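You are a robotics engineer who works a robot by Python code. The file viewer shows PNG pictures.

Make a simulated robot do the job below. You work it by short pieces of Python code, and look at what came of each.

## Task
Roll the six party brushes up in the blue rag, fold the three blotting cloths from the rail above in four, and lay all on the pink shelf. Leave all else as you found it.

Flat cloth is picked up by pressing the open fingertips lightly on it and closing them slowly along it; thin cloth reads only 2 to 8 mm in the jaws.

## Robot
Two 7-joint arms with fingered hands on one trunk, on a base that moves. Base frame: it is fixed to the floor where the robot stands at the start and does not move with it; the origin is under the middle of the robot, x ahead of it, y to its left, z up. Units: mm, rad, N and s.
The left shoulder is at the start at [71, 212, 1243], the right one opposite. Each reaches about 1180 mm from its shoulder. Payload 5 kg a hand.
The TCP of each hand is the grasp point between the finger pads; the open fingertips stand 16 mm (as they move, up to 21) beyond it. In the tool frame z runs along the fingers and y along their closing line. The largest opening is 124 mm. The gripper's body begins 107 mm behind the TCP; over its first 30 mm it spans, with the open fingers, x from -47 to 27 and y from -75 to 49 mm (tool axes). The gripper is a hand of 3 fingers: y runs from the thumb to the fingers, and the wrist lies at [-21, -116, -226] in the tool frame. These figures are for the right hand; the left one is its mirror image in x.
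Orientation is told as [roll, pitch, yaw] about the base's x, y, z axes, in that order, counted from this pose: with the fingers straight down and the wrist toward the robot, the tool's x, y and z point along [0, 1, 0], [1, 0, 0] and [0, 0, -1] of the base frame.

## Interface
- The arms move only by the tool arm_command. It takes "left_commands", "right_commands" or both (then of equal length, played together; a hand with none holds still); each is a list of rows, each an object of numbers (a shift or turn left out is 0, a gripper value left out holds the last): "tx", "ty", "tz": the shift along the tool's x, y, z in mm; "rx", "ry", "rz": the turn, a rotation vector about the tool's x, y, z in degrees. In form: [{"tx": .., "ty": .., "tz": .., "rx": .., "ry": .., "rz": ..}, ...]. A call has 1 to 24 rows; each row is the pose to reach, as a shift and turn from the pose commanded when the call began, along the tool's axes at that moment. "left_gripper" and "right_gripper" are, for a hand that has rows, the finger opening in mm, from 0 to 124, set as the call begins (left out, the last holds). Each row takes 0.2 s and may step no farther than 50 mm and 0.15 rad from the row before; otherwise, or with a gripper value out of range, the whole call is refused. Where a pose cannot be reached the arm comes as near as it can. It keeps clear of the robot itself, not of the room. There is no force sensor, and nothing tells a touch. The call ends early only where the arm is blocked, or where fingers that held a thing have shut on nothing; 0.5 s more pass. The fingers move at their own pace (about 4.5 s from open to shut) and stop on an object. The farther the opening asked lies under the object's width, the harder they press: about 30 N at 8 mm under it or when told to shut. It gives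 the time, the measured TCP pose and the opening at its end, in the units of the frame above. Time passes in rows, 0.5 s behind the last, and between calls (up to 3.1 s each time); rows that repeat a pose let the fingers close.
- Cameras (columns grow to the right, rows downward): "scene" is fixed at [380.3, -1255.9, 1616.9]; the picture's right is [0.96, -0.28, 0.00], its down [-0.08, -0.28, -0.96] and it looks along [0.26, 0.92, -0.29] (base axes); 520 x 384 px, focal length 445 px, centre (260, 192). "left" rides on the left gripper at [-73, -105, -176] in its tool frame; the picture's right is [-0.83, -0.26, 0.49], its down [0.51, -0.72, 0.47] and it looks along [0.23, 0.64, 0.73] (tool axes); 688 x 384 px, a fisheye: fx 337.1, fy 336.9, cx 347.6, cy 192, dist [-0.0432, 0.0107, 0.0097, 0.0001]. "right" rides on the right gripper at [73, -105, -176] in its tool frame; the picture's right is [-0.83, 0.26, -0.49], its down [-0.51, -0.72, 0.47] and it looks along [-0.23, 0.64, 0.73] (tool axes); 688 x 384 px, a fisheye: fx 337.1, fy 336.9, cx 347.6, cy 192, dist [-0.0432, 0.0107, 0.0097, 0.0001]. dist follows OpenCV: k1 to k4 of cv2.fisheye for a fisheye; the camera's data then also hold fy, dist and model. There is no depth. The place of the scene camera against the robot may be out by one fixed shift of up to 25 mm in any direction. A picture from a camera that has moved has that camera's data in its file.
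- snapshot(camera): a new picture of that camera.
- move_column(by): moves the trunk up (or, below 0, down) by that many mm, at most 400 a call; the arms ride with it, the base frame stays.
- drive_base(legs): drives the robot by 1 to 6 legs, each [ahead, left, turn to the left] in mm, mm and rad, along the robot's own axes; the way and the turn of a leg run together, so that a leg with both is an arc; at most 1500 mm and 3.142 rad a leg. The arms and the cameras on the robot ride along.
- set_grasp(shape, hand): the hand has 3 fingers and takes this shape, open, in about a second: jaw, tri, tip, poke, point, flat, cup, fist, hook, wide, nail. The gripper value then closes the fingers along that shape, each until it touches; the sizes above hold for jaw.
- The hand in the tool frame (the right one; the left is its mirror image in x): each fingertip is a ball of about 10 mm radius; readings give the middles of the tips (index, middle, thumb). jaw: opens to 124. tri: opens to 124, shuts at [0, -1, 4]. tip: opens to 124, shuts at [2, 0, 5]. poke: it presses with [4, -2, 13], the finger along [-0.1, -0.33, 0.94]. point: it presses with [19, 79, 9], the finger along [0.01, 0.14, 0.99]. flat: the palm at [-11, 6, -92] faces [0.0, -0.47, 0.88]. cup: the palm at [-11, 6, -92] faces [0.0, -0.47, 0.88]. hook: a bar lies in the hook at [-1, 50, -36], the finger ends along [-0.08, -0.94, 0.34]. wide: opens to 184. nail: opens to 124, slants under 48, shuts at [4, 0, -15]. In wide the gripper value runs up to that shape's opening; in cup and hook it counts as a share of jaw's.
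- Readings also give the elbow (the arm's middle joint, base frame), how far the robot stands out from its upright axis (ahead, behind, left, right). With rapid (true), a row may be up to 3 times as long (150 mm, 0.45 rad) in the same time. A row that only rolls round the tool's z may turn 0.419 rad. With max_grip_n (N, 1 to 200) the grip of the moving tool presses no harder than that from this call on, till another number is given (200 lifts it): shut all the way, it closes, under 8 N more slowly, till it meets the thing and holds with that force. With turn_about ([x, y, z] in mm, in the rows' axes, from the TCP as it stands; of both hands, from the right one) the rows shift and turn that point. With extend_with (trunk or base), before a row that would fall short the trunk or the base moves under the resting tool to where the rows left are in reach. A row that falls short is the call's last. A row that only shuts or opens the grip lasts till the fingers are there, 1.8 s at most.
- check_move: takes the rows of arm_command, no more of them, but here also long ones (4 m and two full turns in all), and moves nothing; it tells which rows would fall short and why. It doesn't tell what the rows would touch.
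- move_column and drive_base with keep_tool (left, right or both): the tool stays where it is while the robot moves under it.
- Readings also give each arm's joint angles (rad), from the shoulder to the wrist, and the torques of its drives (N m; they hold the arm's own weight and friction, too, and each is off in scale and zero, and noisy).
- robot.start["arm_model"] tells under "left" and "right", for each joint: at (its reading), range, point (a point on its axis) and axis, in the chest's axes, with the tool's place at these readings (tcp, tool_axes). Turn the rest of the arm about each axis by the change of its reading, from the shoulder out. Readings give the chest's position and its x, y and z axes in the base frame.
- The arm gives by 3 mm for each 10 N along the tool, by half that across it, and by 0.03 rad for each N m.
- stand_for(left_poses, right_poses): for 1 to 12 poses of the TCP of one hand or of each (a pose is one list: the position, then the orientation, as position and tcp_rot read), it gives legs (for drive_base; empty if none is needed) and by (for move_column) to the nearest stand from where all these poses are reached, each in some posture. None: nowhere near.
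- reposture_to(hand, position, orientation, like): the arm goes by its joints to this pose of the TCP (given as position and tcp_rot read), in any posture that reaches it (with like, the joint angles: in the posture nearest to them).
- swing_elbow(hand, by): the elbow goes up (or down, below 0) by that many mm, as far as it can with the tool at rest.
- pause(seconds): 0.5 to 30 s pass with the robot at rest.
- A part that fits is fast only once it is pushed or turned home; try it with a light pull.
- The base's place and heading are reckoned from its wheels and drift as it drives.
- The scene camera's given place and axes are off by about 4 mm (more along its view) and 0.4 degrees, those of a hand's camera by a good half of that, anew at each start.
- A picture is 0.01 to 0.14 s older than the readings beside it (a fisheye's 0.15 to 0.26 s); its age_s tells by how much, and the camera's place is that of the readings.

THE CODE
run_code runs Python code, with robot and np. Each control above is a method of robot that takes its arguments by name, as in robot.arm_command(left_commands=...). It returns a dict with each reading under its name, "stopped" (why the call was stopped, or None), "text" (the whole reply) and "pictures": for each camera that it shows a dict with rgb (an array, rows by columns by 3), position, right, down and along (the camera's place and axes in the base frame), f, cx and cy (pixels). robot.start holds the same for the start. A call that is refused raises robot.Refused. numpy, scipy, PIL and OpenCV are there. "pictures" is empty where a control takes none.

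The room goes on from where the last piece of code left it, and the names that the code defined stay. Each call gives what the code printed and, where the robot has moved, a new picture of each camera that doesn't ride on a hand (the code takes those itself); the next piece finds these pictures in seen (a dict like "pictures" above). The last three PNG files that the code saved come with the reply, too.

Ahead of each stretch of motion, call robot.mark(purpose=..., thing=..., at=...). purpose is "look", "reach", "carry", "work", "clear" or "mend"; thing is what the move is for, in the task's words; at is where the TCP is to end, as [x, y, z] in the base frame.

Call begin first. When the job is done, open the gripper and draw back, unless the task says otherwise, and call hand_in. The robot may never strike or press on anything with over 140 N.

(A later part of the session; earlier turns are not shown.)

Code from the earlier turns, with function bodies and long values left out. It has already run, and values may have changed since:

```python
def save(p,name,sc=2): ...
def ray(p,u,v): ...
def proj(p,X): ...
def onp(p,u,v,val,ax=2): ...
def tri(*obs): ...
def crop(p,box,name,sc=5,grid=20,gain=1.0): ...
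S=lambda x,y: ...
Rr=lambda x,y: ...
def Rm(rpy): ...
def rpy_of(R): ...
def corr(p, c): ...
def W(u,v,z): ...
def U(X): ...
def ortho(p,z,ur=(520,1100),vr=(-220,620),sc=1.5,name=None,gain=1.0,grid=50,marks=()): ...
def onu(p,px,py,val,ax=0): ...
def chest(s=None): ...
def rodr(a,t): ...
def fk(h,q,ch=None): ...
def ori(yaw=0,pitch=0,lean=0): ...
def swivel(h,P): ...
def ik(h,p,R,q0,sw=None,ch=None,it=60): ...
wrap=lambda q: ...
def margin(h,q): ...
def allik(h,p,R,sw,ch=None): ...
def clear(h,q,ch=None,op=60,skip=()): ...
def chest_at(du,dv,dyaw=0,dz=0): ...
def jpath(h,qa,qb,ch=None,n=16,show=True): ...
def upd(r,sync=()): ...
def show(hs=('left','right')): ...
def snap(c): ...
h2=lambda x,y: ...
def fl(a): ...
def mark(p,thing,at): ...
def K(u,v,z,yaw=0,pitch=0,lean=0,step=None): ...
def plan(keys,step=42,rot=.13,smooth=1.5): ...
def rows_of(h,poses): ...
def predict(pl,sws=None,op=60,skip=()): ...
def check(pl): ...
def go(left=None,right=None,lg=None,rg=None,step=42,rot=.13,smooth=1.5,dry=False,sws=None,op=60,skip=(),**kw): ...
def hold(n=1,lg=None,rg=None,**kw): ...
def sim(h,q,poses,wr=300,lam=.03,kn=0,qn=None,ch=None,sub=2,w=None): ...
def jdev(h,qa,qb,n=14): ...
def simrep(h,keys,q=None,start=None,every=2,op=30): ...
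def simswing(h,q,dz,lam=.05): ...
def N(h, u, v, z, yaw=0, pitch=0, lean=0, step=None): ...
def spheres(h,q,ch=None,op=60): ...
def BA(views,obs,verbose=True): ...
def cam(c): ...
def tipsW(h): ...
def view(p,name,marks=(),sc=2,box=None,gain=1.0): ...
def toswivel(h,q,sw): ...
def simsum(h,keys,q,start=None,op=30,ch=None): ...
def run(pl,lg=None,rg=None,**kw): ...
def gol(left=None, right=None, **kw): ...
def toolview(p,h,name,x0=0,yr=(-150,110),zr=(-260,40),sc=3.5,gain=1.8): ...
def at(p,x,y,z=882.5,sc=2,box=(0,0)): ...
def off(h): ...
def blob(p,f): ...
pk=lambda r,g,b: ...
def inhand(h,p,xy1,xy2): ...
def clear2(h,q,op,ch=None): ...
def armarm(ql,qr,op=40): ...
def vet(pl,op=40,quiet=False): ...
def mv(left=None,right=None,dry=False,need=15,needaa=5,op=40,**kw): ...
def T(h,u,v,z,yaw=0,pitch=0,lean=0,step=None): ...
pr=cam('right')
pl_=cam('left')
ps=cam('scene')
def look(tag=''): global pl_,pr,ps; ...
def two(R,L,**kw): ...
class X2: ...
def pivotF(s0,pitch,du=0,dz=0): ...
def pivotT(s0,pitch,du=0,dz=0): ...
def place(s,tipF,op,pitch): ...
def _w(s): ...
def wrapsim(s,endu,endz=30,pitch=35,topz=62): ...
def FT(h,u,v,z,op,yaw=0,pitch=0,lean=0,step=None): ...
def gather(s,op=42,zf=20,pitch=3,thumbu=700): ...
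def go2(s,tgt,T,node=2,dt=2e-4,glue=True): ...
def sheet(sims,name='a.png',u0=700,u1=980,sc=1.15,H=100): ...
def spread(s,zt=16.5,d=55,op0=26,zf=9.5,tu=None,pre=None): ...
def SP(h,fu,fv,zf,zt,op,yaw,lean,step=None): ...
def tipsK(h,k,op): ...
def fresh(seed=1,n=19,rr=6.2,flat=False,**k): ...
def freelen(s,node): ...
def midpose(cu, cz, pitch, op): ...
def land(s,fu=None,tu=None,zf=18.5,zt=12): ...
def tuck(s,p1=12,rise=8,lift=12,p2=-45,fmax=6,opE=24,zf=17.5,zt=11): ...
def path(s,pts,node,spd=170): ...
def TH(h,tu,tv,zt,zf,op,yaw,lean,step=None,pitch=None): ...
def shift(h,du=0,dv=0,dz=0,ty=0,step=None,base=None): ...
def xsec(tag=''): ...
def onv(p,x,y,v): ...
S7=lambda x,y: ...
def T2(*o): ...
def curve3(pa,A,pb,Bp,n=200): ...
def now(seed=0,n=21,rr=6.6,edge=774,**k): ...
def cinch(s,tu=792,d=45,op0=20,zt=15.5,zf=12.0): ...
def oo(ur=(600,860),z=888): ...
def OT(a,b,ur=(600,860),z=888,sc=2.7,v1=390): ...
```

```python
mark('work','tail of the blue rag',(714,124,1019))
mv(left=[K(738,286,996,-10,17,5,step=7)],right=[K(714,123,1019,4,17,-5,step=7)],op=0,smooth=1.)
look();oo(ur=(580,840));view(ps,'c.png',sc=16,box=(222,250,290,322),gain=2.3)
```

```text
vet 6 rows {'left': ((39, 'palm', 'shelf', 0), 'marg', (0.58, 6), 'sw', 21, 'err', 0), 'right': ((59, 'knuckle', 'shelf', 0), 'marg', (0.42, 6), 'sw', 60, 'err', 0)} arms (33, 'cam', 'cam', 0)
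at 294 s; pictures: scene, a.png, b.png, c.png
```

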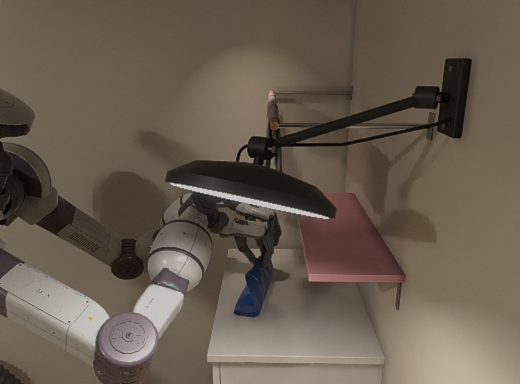

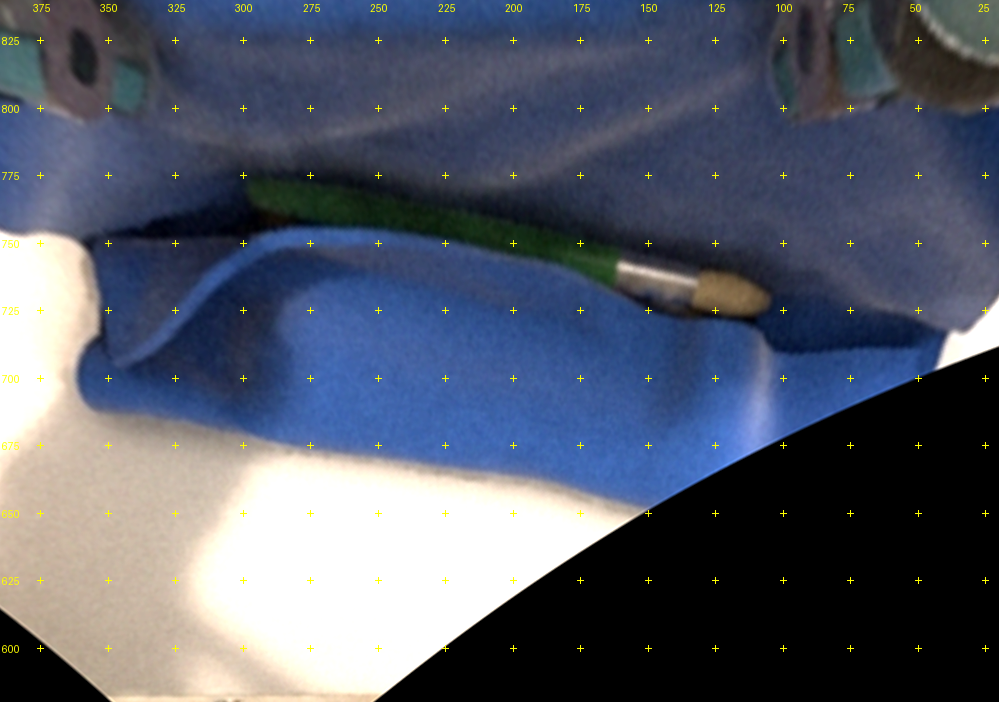

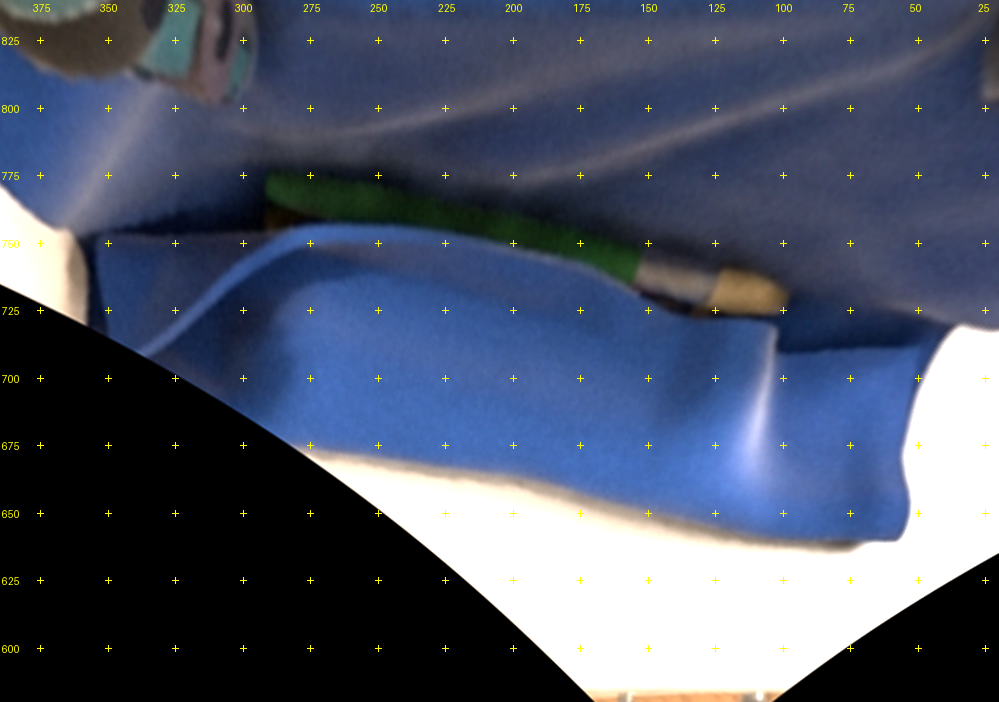

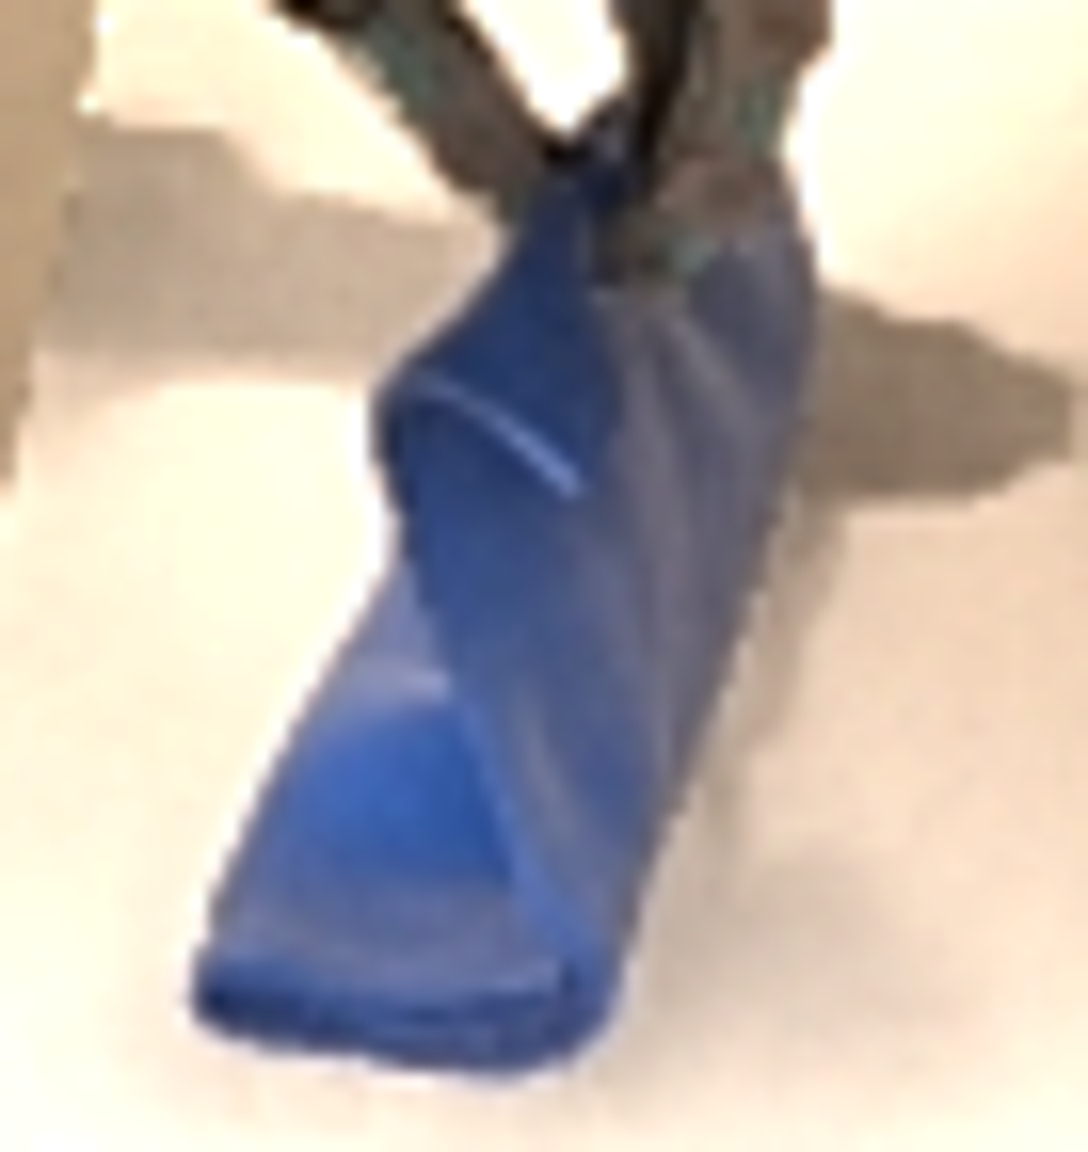

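```python
view(pr,'a.png',sc=4,box=(40,130,400,384),gain=2.2);view(pl_,'b.png',sc=4,box=(300,160,688,384),gain=2.2)
kw=dict(ur=(580,840))
print('tip',OT((770,298),(788,301),**kw),'ferrule',OT((618,268),(638,271),**kw),'end',OT((246,190),(266,187),**kw))
```

```text
tip (array([717., 110., 908.]), [0.0, 0.0]) ferrule (array([726., 162., 910.]), [0.0, 0.0]) end (array([753., 288., 912.]), [0.8, 0.8])
at 294 s; pictures: a.png, b.png
```

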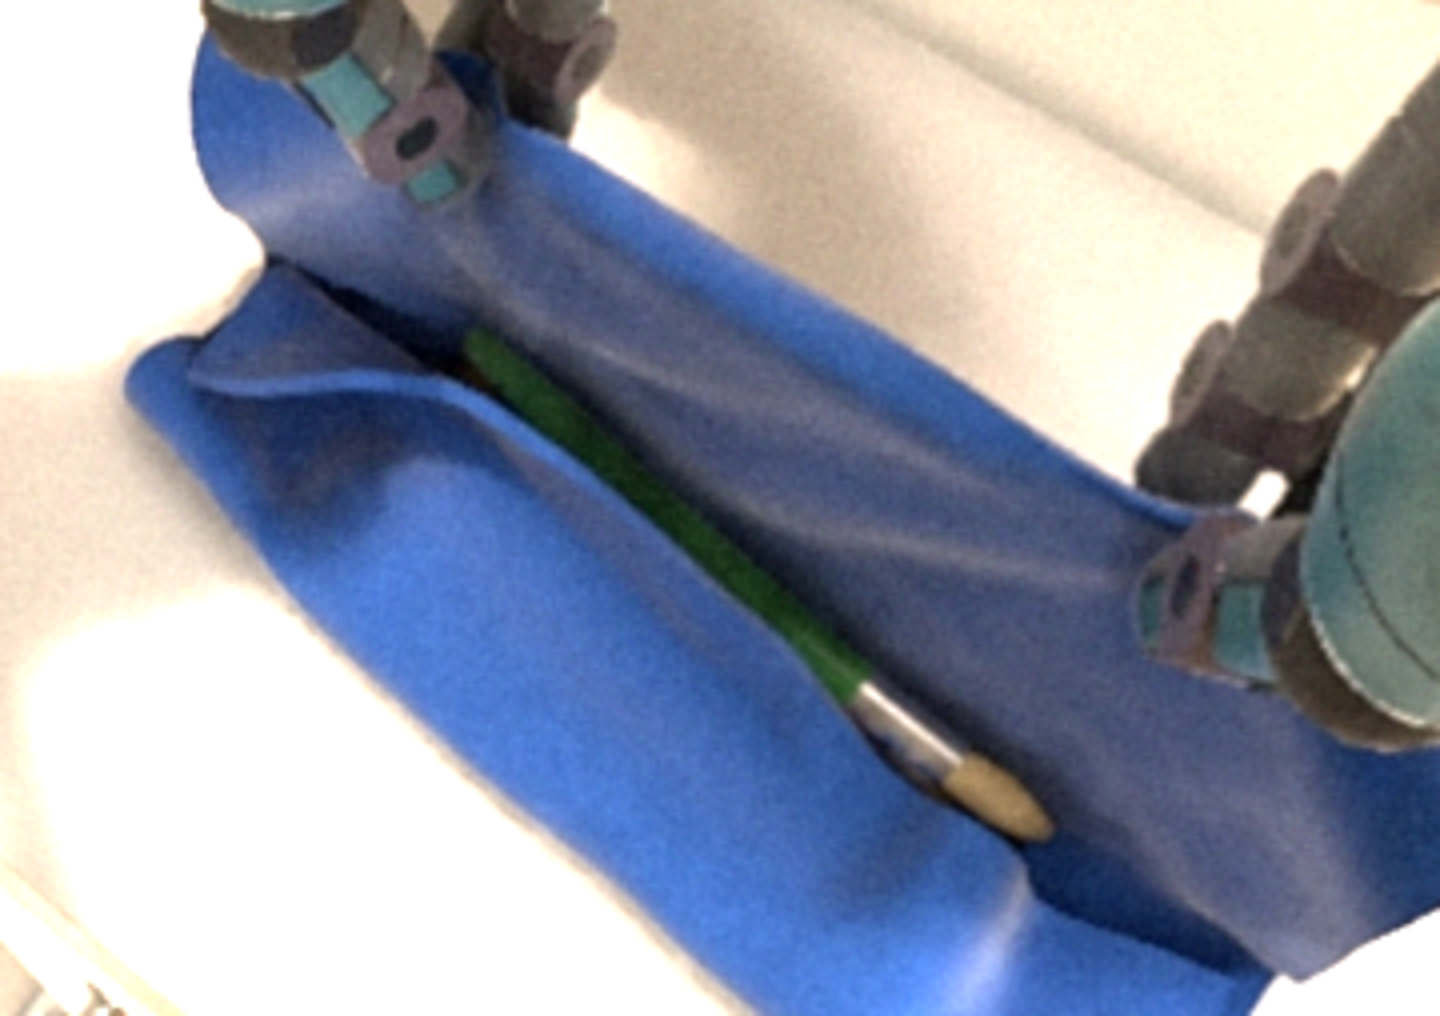

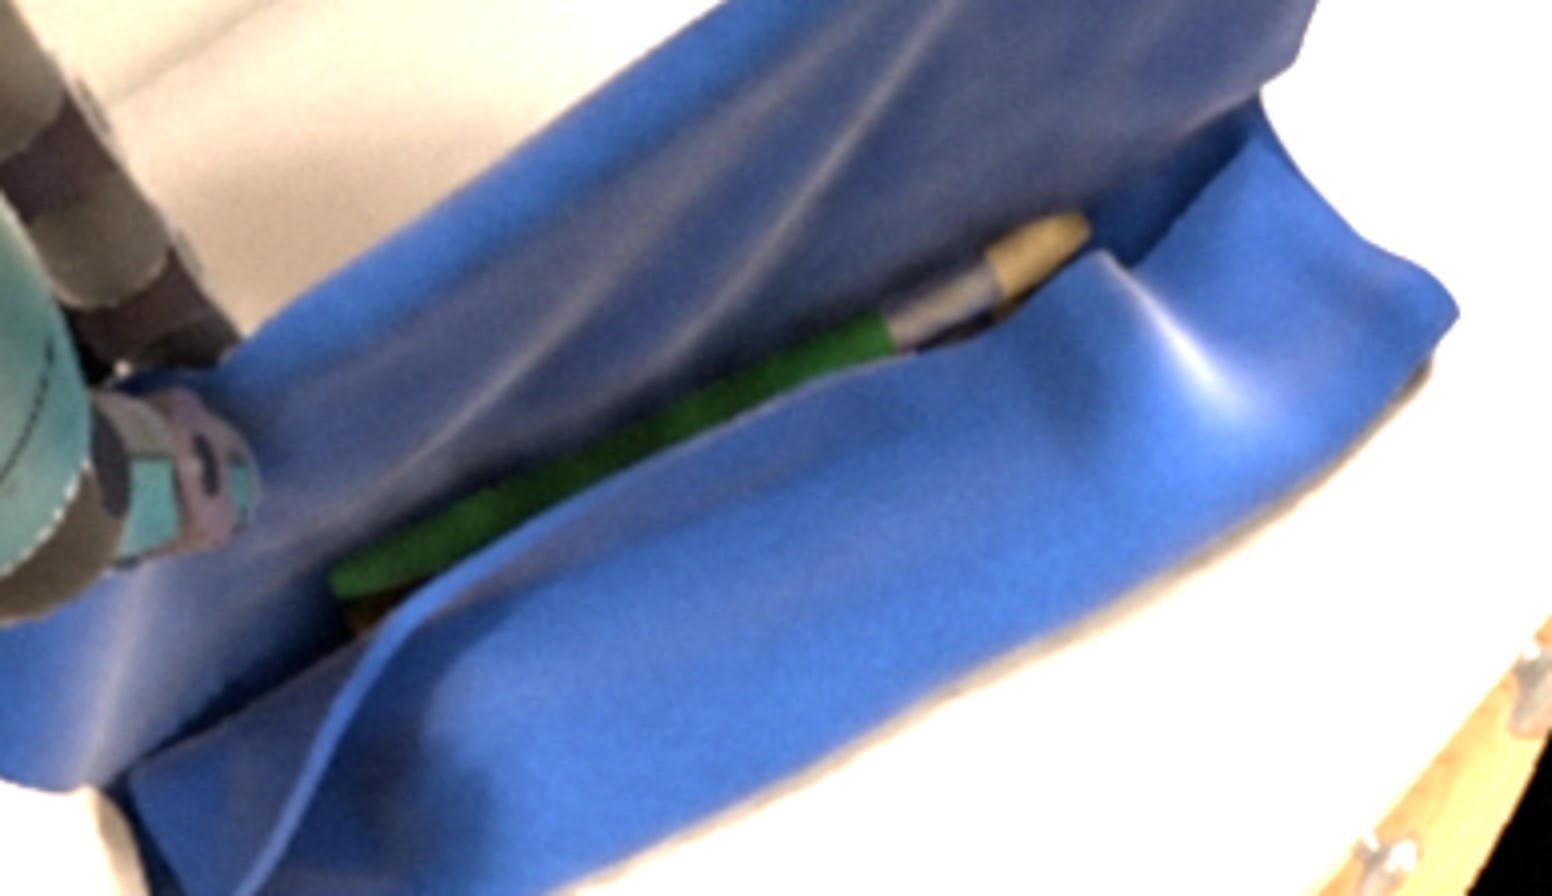

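```python
mark('work','tail of the blue rag',(684,124,1013))
mv(left=[K(708,286,990,-10,20,5,step=8)],right=[K(684,123,1013,4,20,-5,step=8)],op=0,smooth=1.)
look();oo(ur=(580,840));view(ps,'c.png',sc=16,box=(212,250,290,322),gain=2.3)
```

```text
vet 5 rows {'left': ((75, 'palm', 'shelf', 0), 'marg', (0.63, 4), 'sw', 22, 'err', 0), 'right': ((90, 'knuckle', 'shelf', 0), 'marg', (0.4, 6), 'sw', 61, 'err', 0)} arms (36, 'cam', 'cam', 0)
at 295 s; pictures: scene, a.png, b.png, c.png
```

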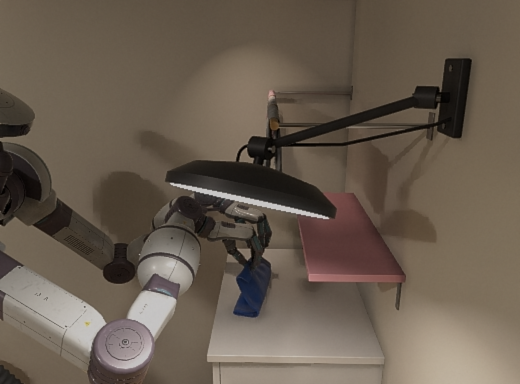

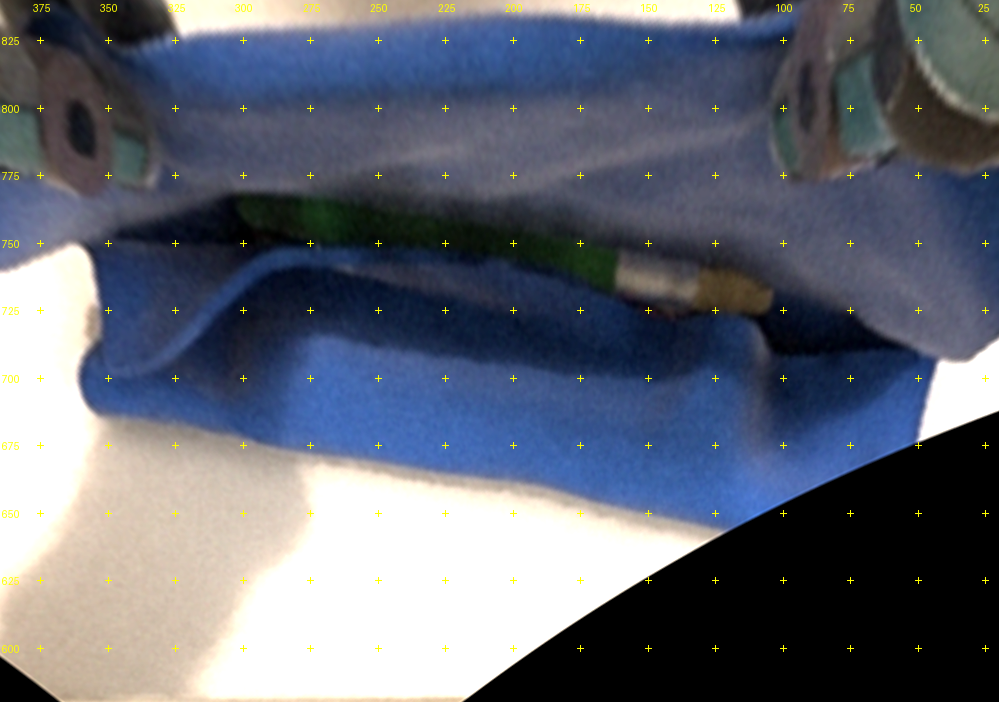

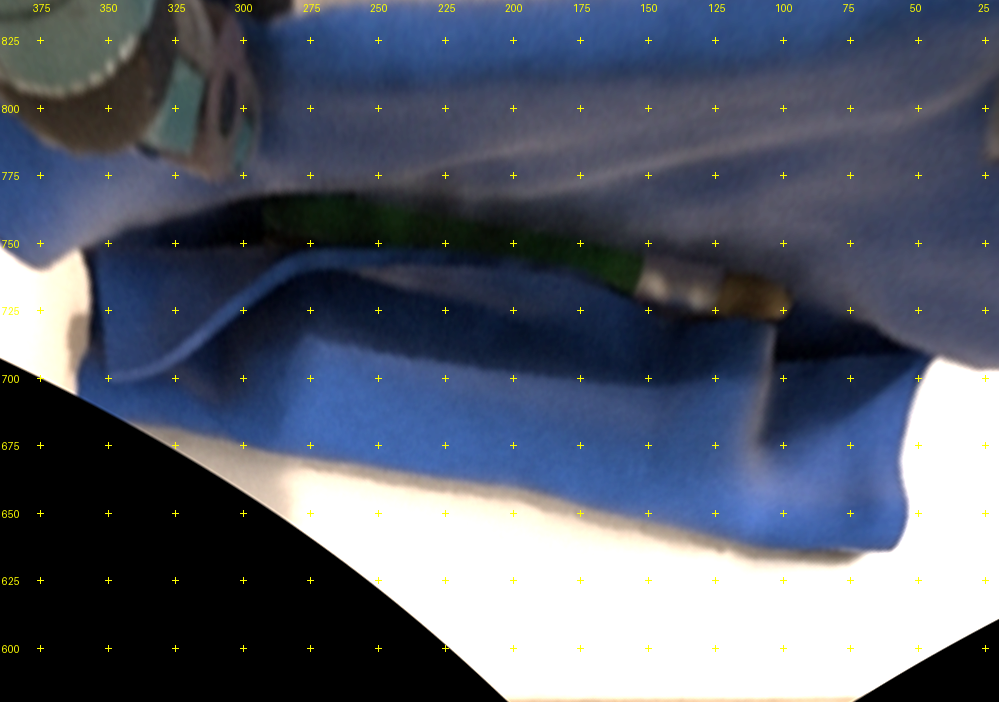

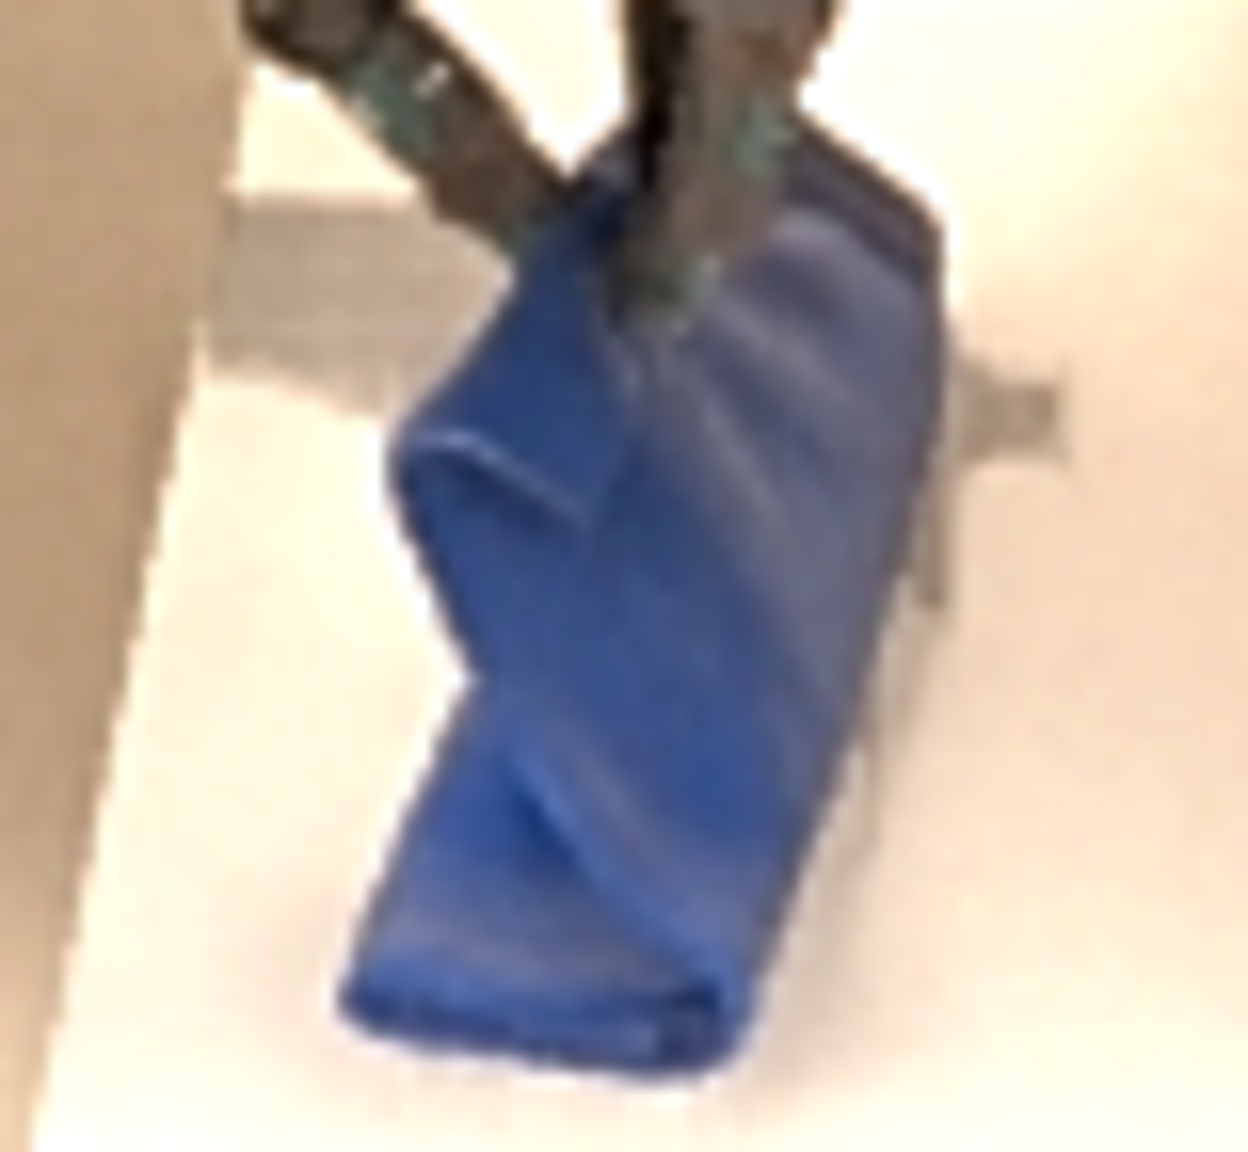

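```python
view(pr,'a.png',sc=4,box=(40,130,400,384),gain=2.8);view(pl_,'b.png',sc=4,box=(300,160,688,384),gain=2.8)
print('tip',OT((772,301),(791,304),**kw),'ferrule',OT((616,268),(642,272),**kw),'bb',OT((698,287),(722,291),**kw),'end',OT((238,205),(264,208),**kw))
```

```text
tip (array([714., 109., 907.]), [0.0, 0.0]) ferrule (array([720., 163., 913.]), [0.2, 0.2]) bb (array([715., 135., 911.]), [0.2, 0.2]) end (array([740., 289., 914.]), [0.1, 0.1])
at 295 s; pictures: a.png, b.png
```

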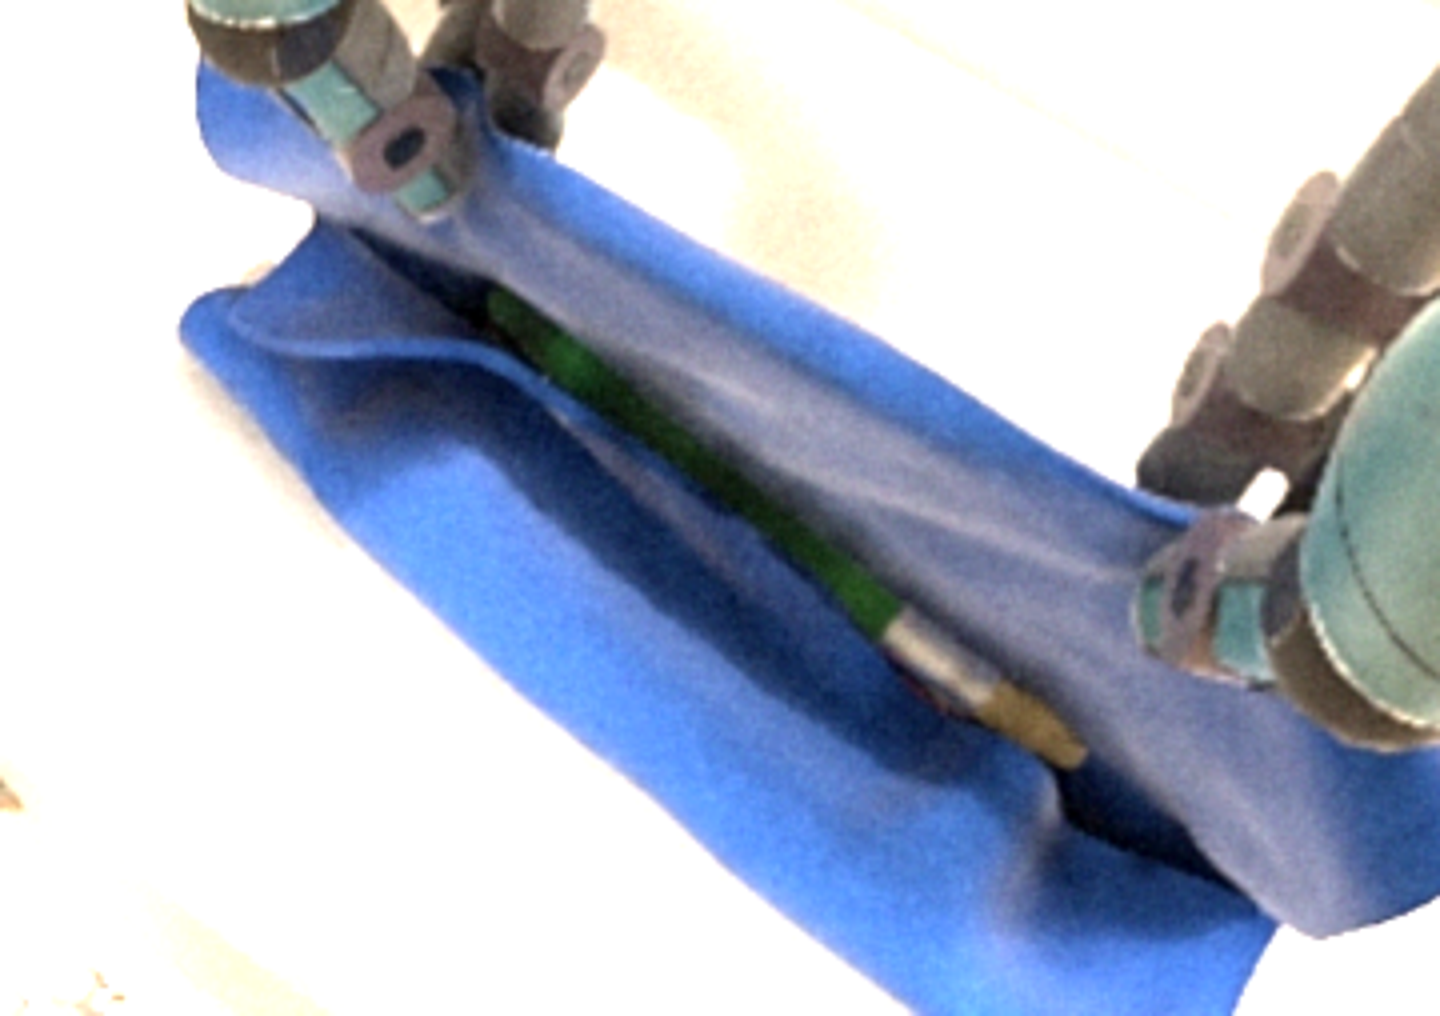

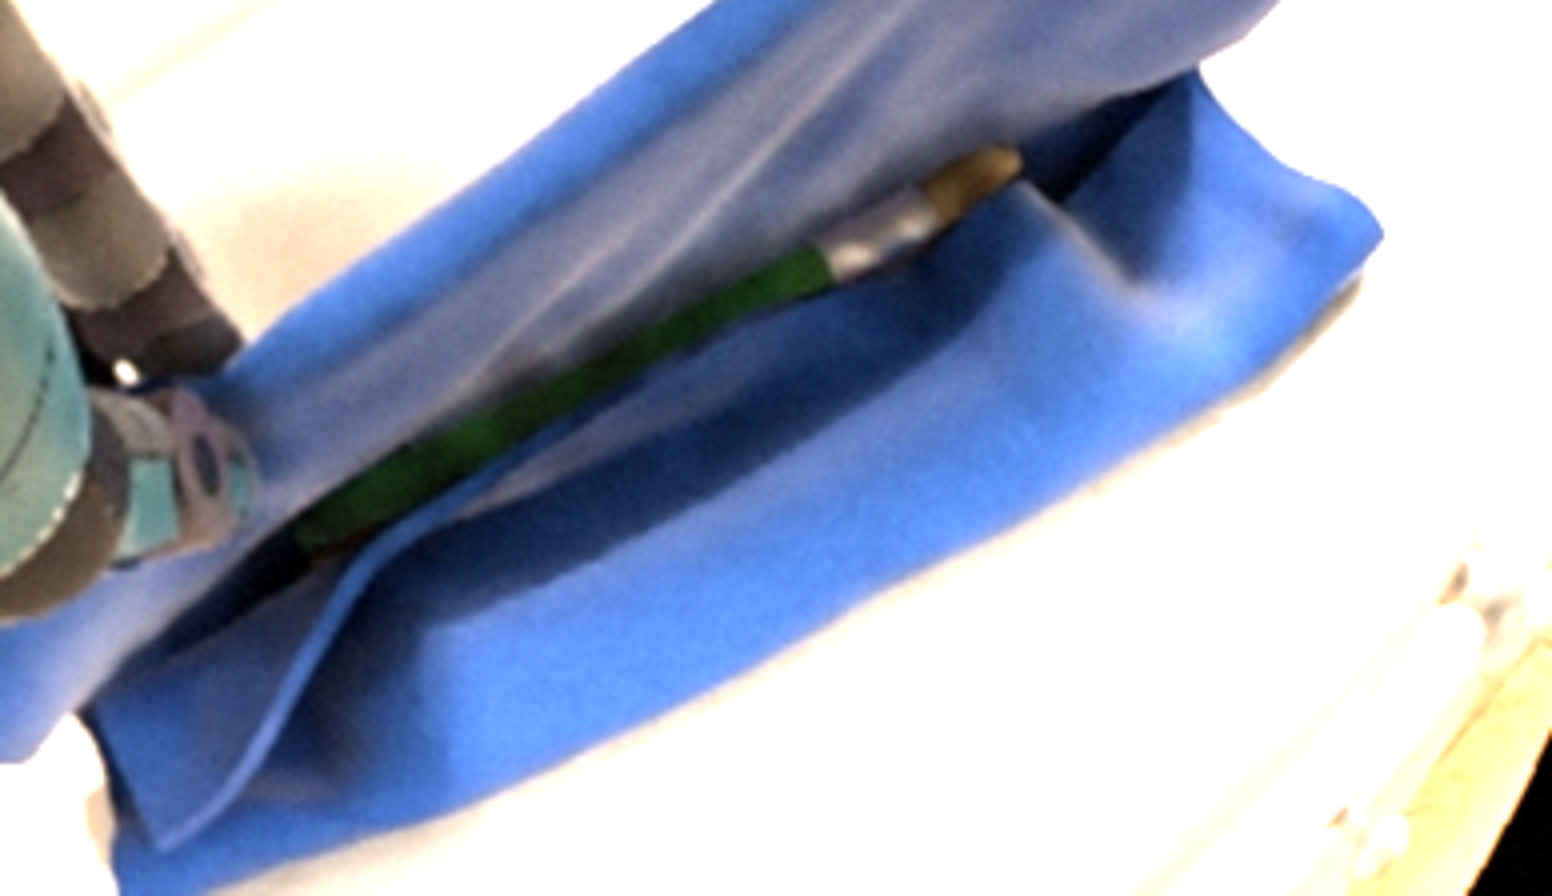

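```python
mark('work','tail of the blue rag',(842,122,898))
L=[K(745,286,990,-10,20,5,step=14),K(792,287,973,-9,19,4,step=12),K(824,288,946,-9,16,4,step=14),K(840,288,917,-9,12,4,step=14),K(843,288,901,-9,9,4,step=10)]
R=[K(724,123,1012,5,20,-5,step=14),K(780,122,993,6,21,-4,step=13),K(820,121,957,7,17,-4,step=16),K(839,121,919,7,12,-4,step=16),K(843,121,899,7,9,-4,step=10)]
mv(left=L,right=R,op=0,smooth=1.5)
look();oo(ur=(620,880));view(ps,'c.png',sc=14,box=(225,255,315,325),gain=2.3)
```

```text
vet 17 rows {'left': ((28, 'palm', 'shelf', 9), 'marg', (0.64, 4), 'sw', 21, 'err', 0), 'right': ((23, 'palm', 'shelf', 10), 'marg', (0.41, 6), 'sw', 61, 'err', 0)} arms (28, 'cam', 'cam', 15)
at 299 s; pictures: scene, a.png, b.png, c.png
```

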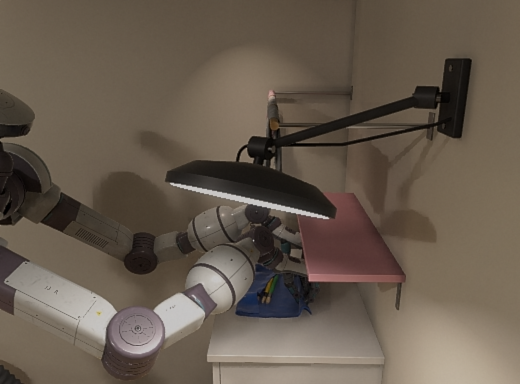

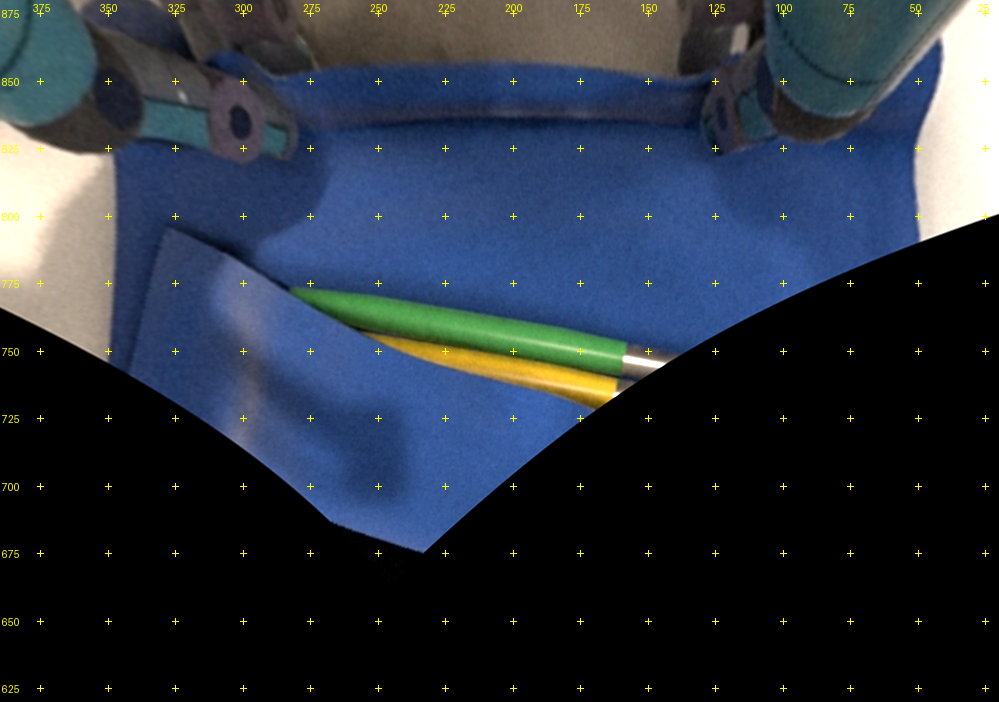

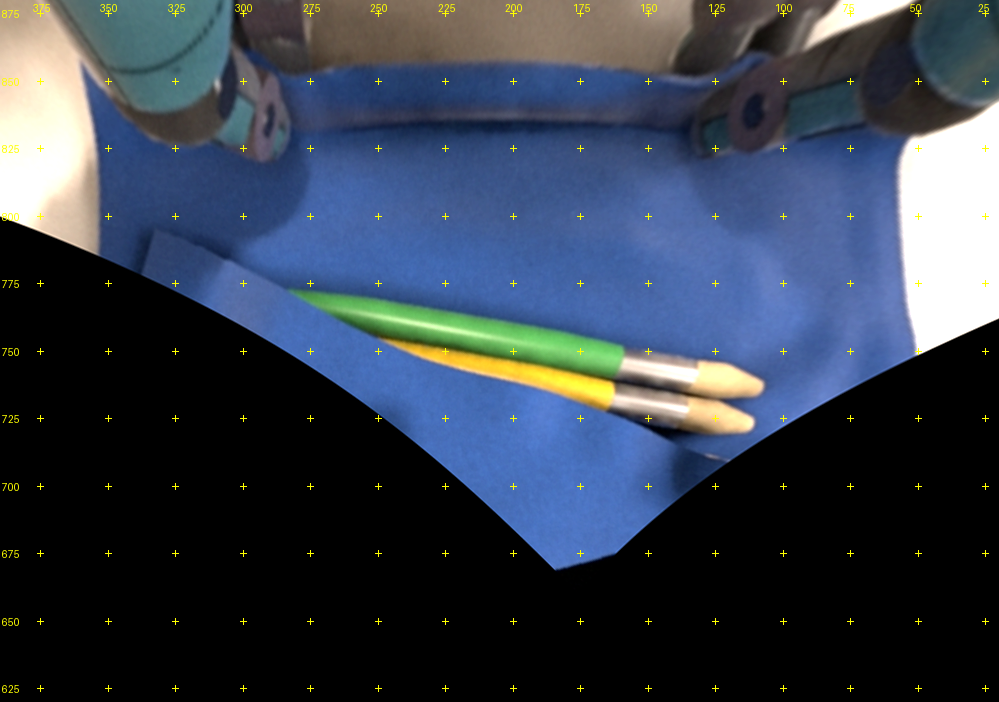

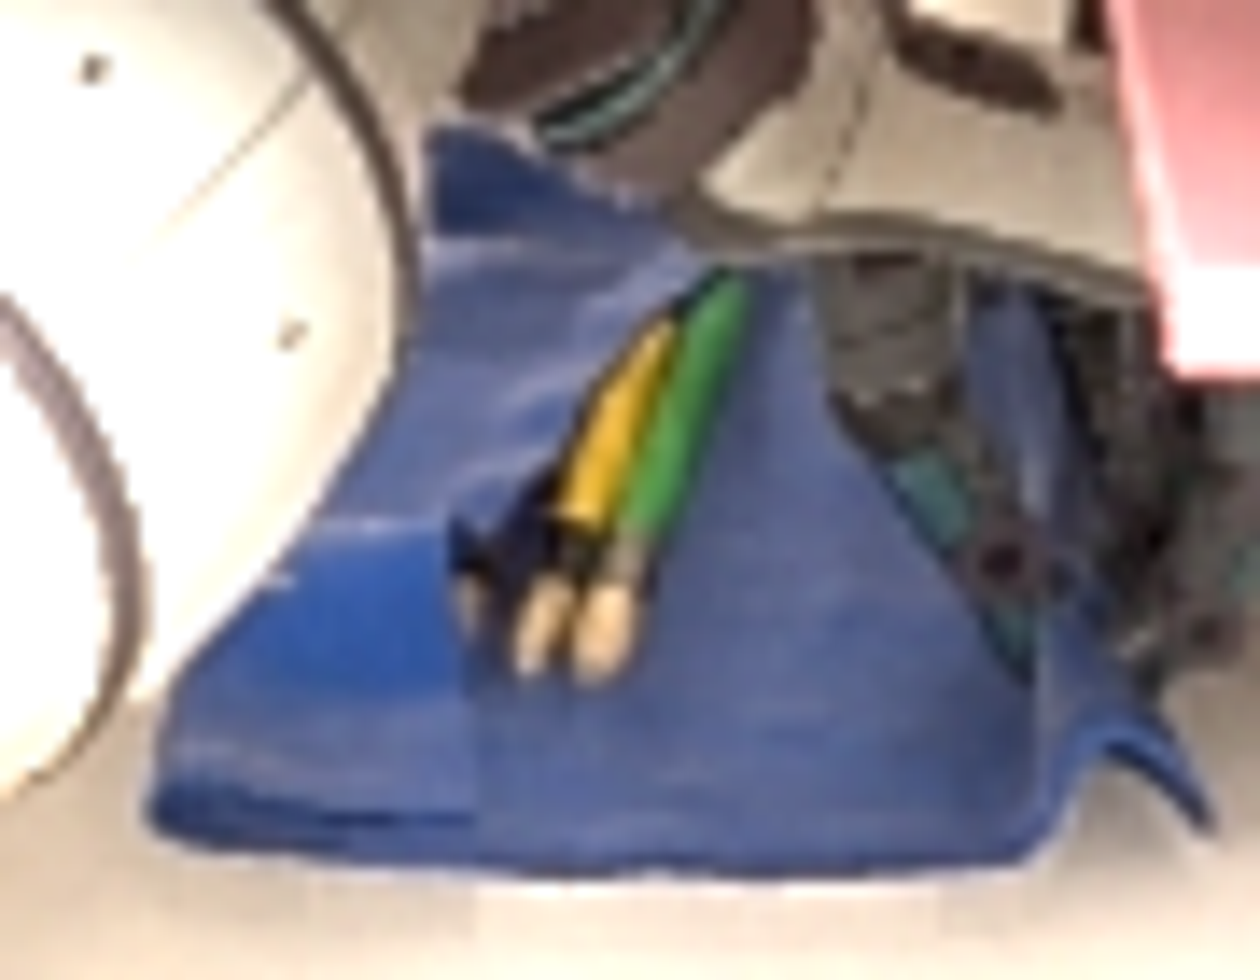

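```python
kw=dict(ur=(620,880))
print('corner',OT((165,229),(157,230),**kw),'cross',OT((290,289),(287,290),**kw),'gtip',OT((623,360),(623,362),**kw))
view(pr,'a.png',sc=5,box=(0,90,260,330),gain=2.3);view(pl_,'b.png',sc=5,box=(430,170,688,384),gain=2.3)
show()
```

```text
corner (array([800., 336., 880.]), [0.5, 0.5]) cross (array([774., 285., 885.]), [0.3, 0.3]) gtip (array([746., 159., 890.]), [0.1, 0.1])
left tcp [843.1 287.9 901.1] ypl [-9.3  9.2  4.2] w 0.0 q [ 1.25  0.25 -0.27  1.33  0.56 -1.24 -0.08] sw 21 elb [291. 355. 936.] (64, 'thumb', 'table')
right tcp [842.8 121.7 898.8] ypl [ 6.7  8.9 -4.2] w 0.0 q [ 1.54  0.37 -1.09  1.43  0.44 -1.23  1.02] sw 61 elb [ 462. -301. 1038.] (61, 'thumb', 'table')
t 299.1 stopped None base [-78.3, -7.9, -0.133] chest [-25.9, -17.4, 1252.5] [-438.0, 126.0]
at 299 s; pictures: a.png, b.png
```

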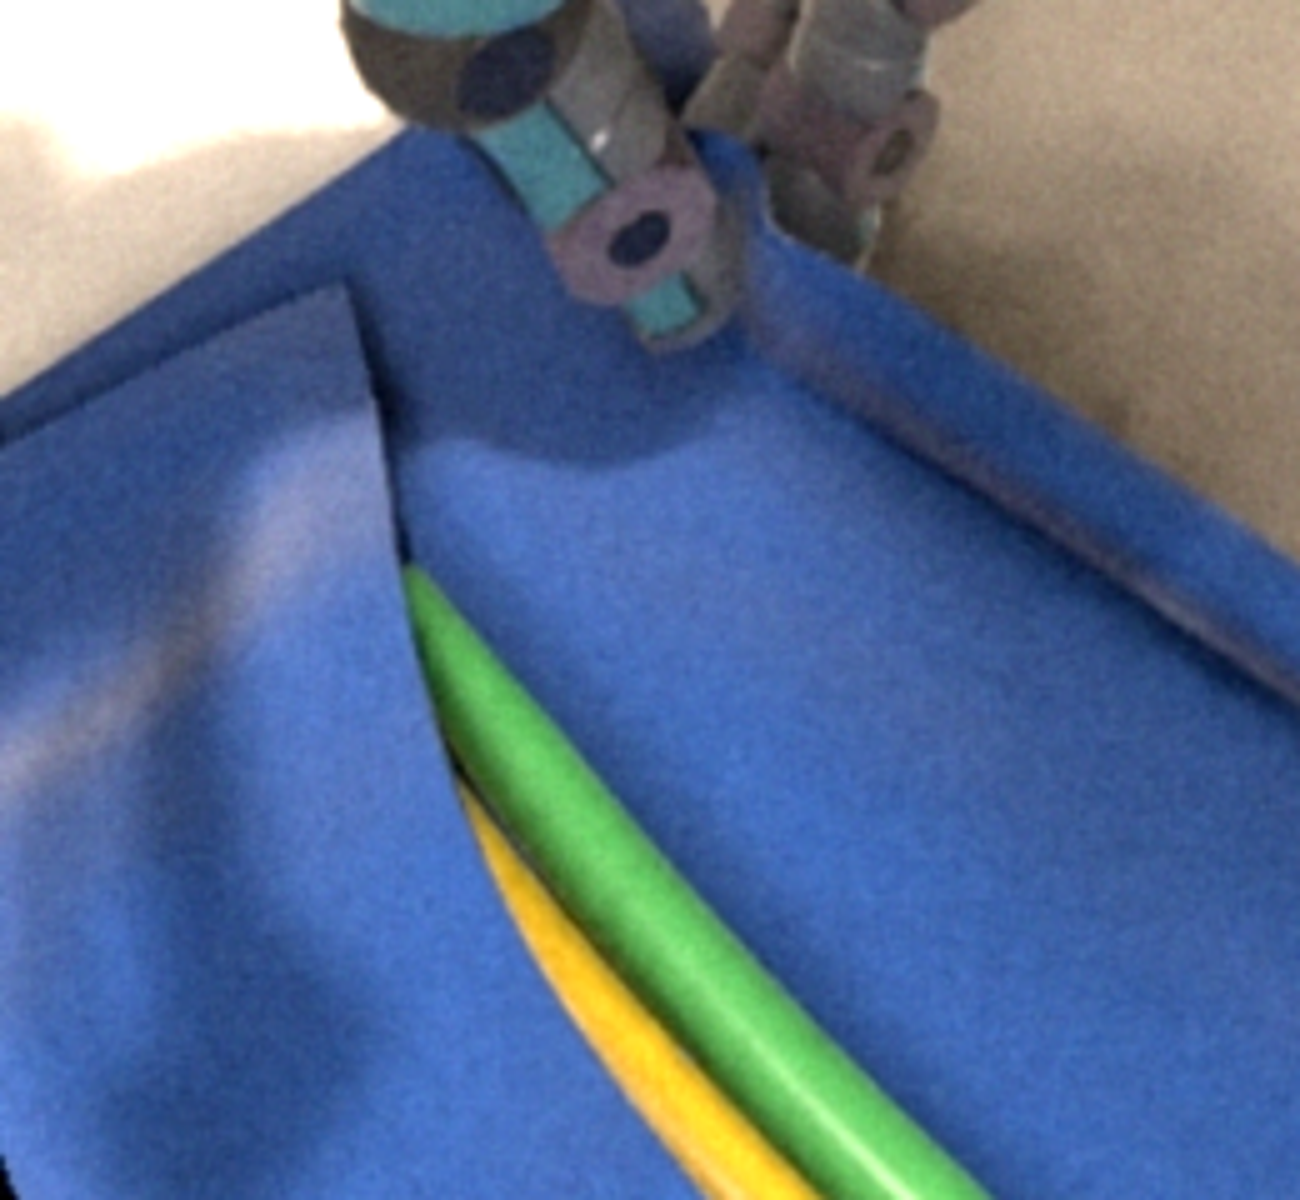

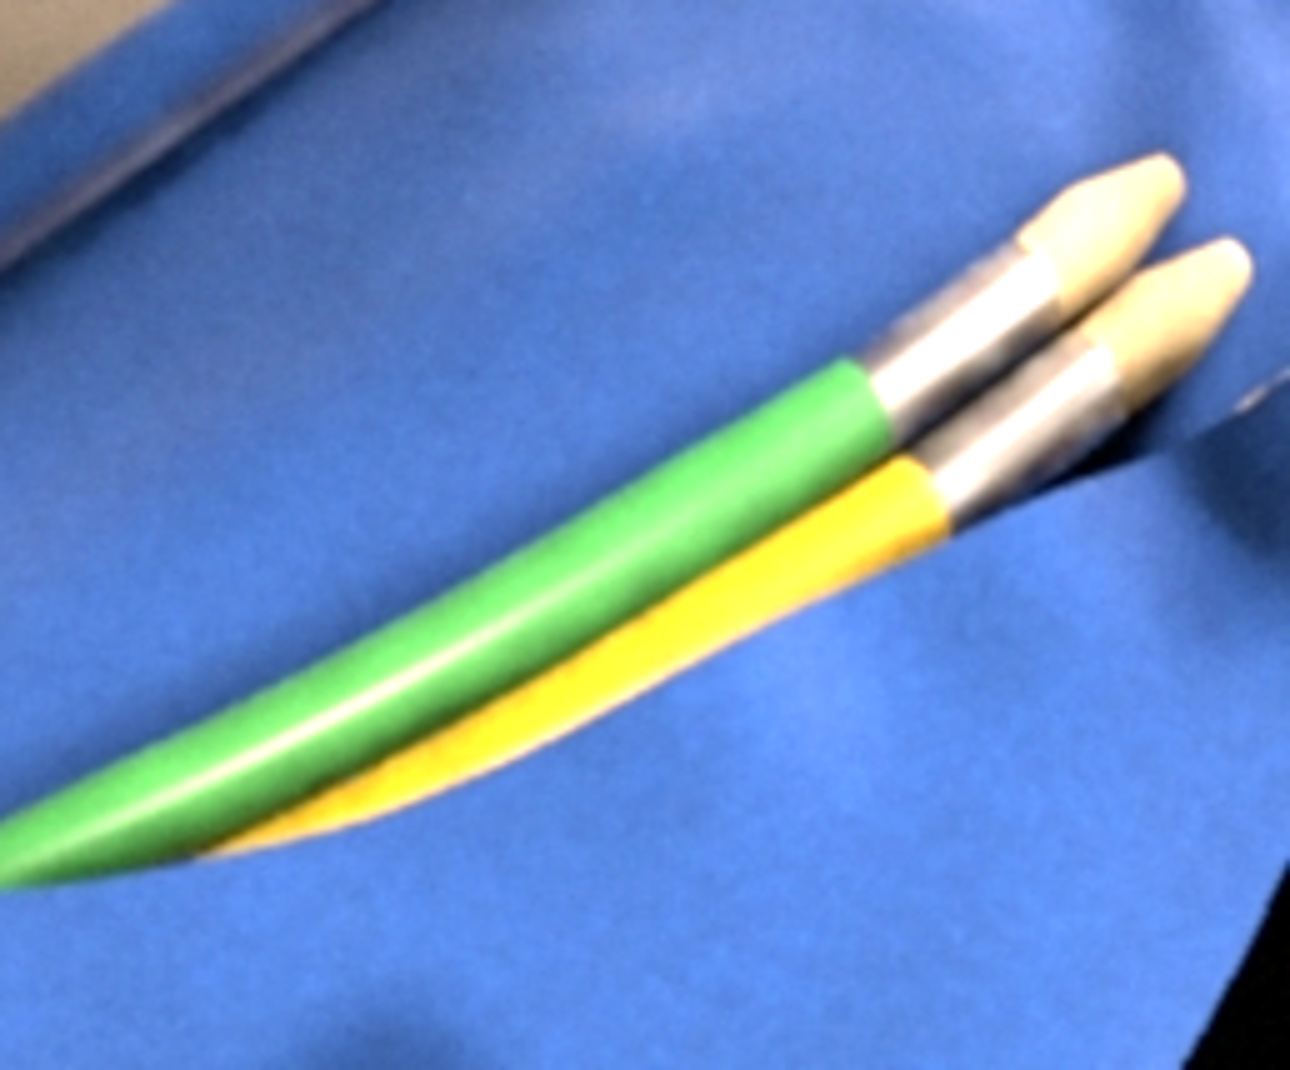

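```python
mark('mend','flap of the blue rag',(690,84,925))
Lp=TH('left',735,325,894.5+24,893.3+24,48,-10,0);Rp=TH('right',655,83,892.5+28,891.3+28,48,0,0)
print(tipsK('left',Lp,48),tipsK('right',Rp,48))
L=[shift('left',1,0,4,step=2),shift('left',0,2,34,step=12),K(800,308,936,-10,4,2),Lp]
R=[shift('right',1,0,4,step=2),shift('right',0,-2,36,step=12),K(765,95,940,3,5,-2),Rp]
mv(left=L,right=R,op=48,step=32,lg=48,rg=48)
look();oo(ur=(600,880),z=886);view(ps,'c.png',sc=14,box=(225,255,315,325),gain=2.3)
```

```text
[[800.1 304.9 917.3]
 [804.6 329.  917.3]
 [735.  325.  918.5]] [[722.6  91.5 919.3]
 [722.8  67.  919.3]
 [655.   83.  920.5]]
 vet 12 rows {'left': ((38, 'palm', 'shelf', 6), 'marg', (0.53, 6), 'sw', 26, 'err', 0), 'right': ((38, 'palm', 'shelf', 6), 'marg', (0.32, 6), 'sw', 61, 'err', 0)} arms (28, 'cam', 'cam', 0)
at 303 s; pictures: scene, a.png, b.png, c.png
```

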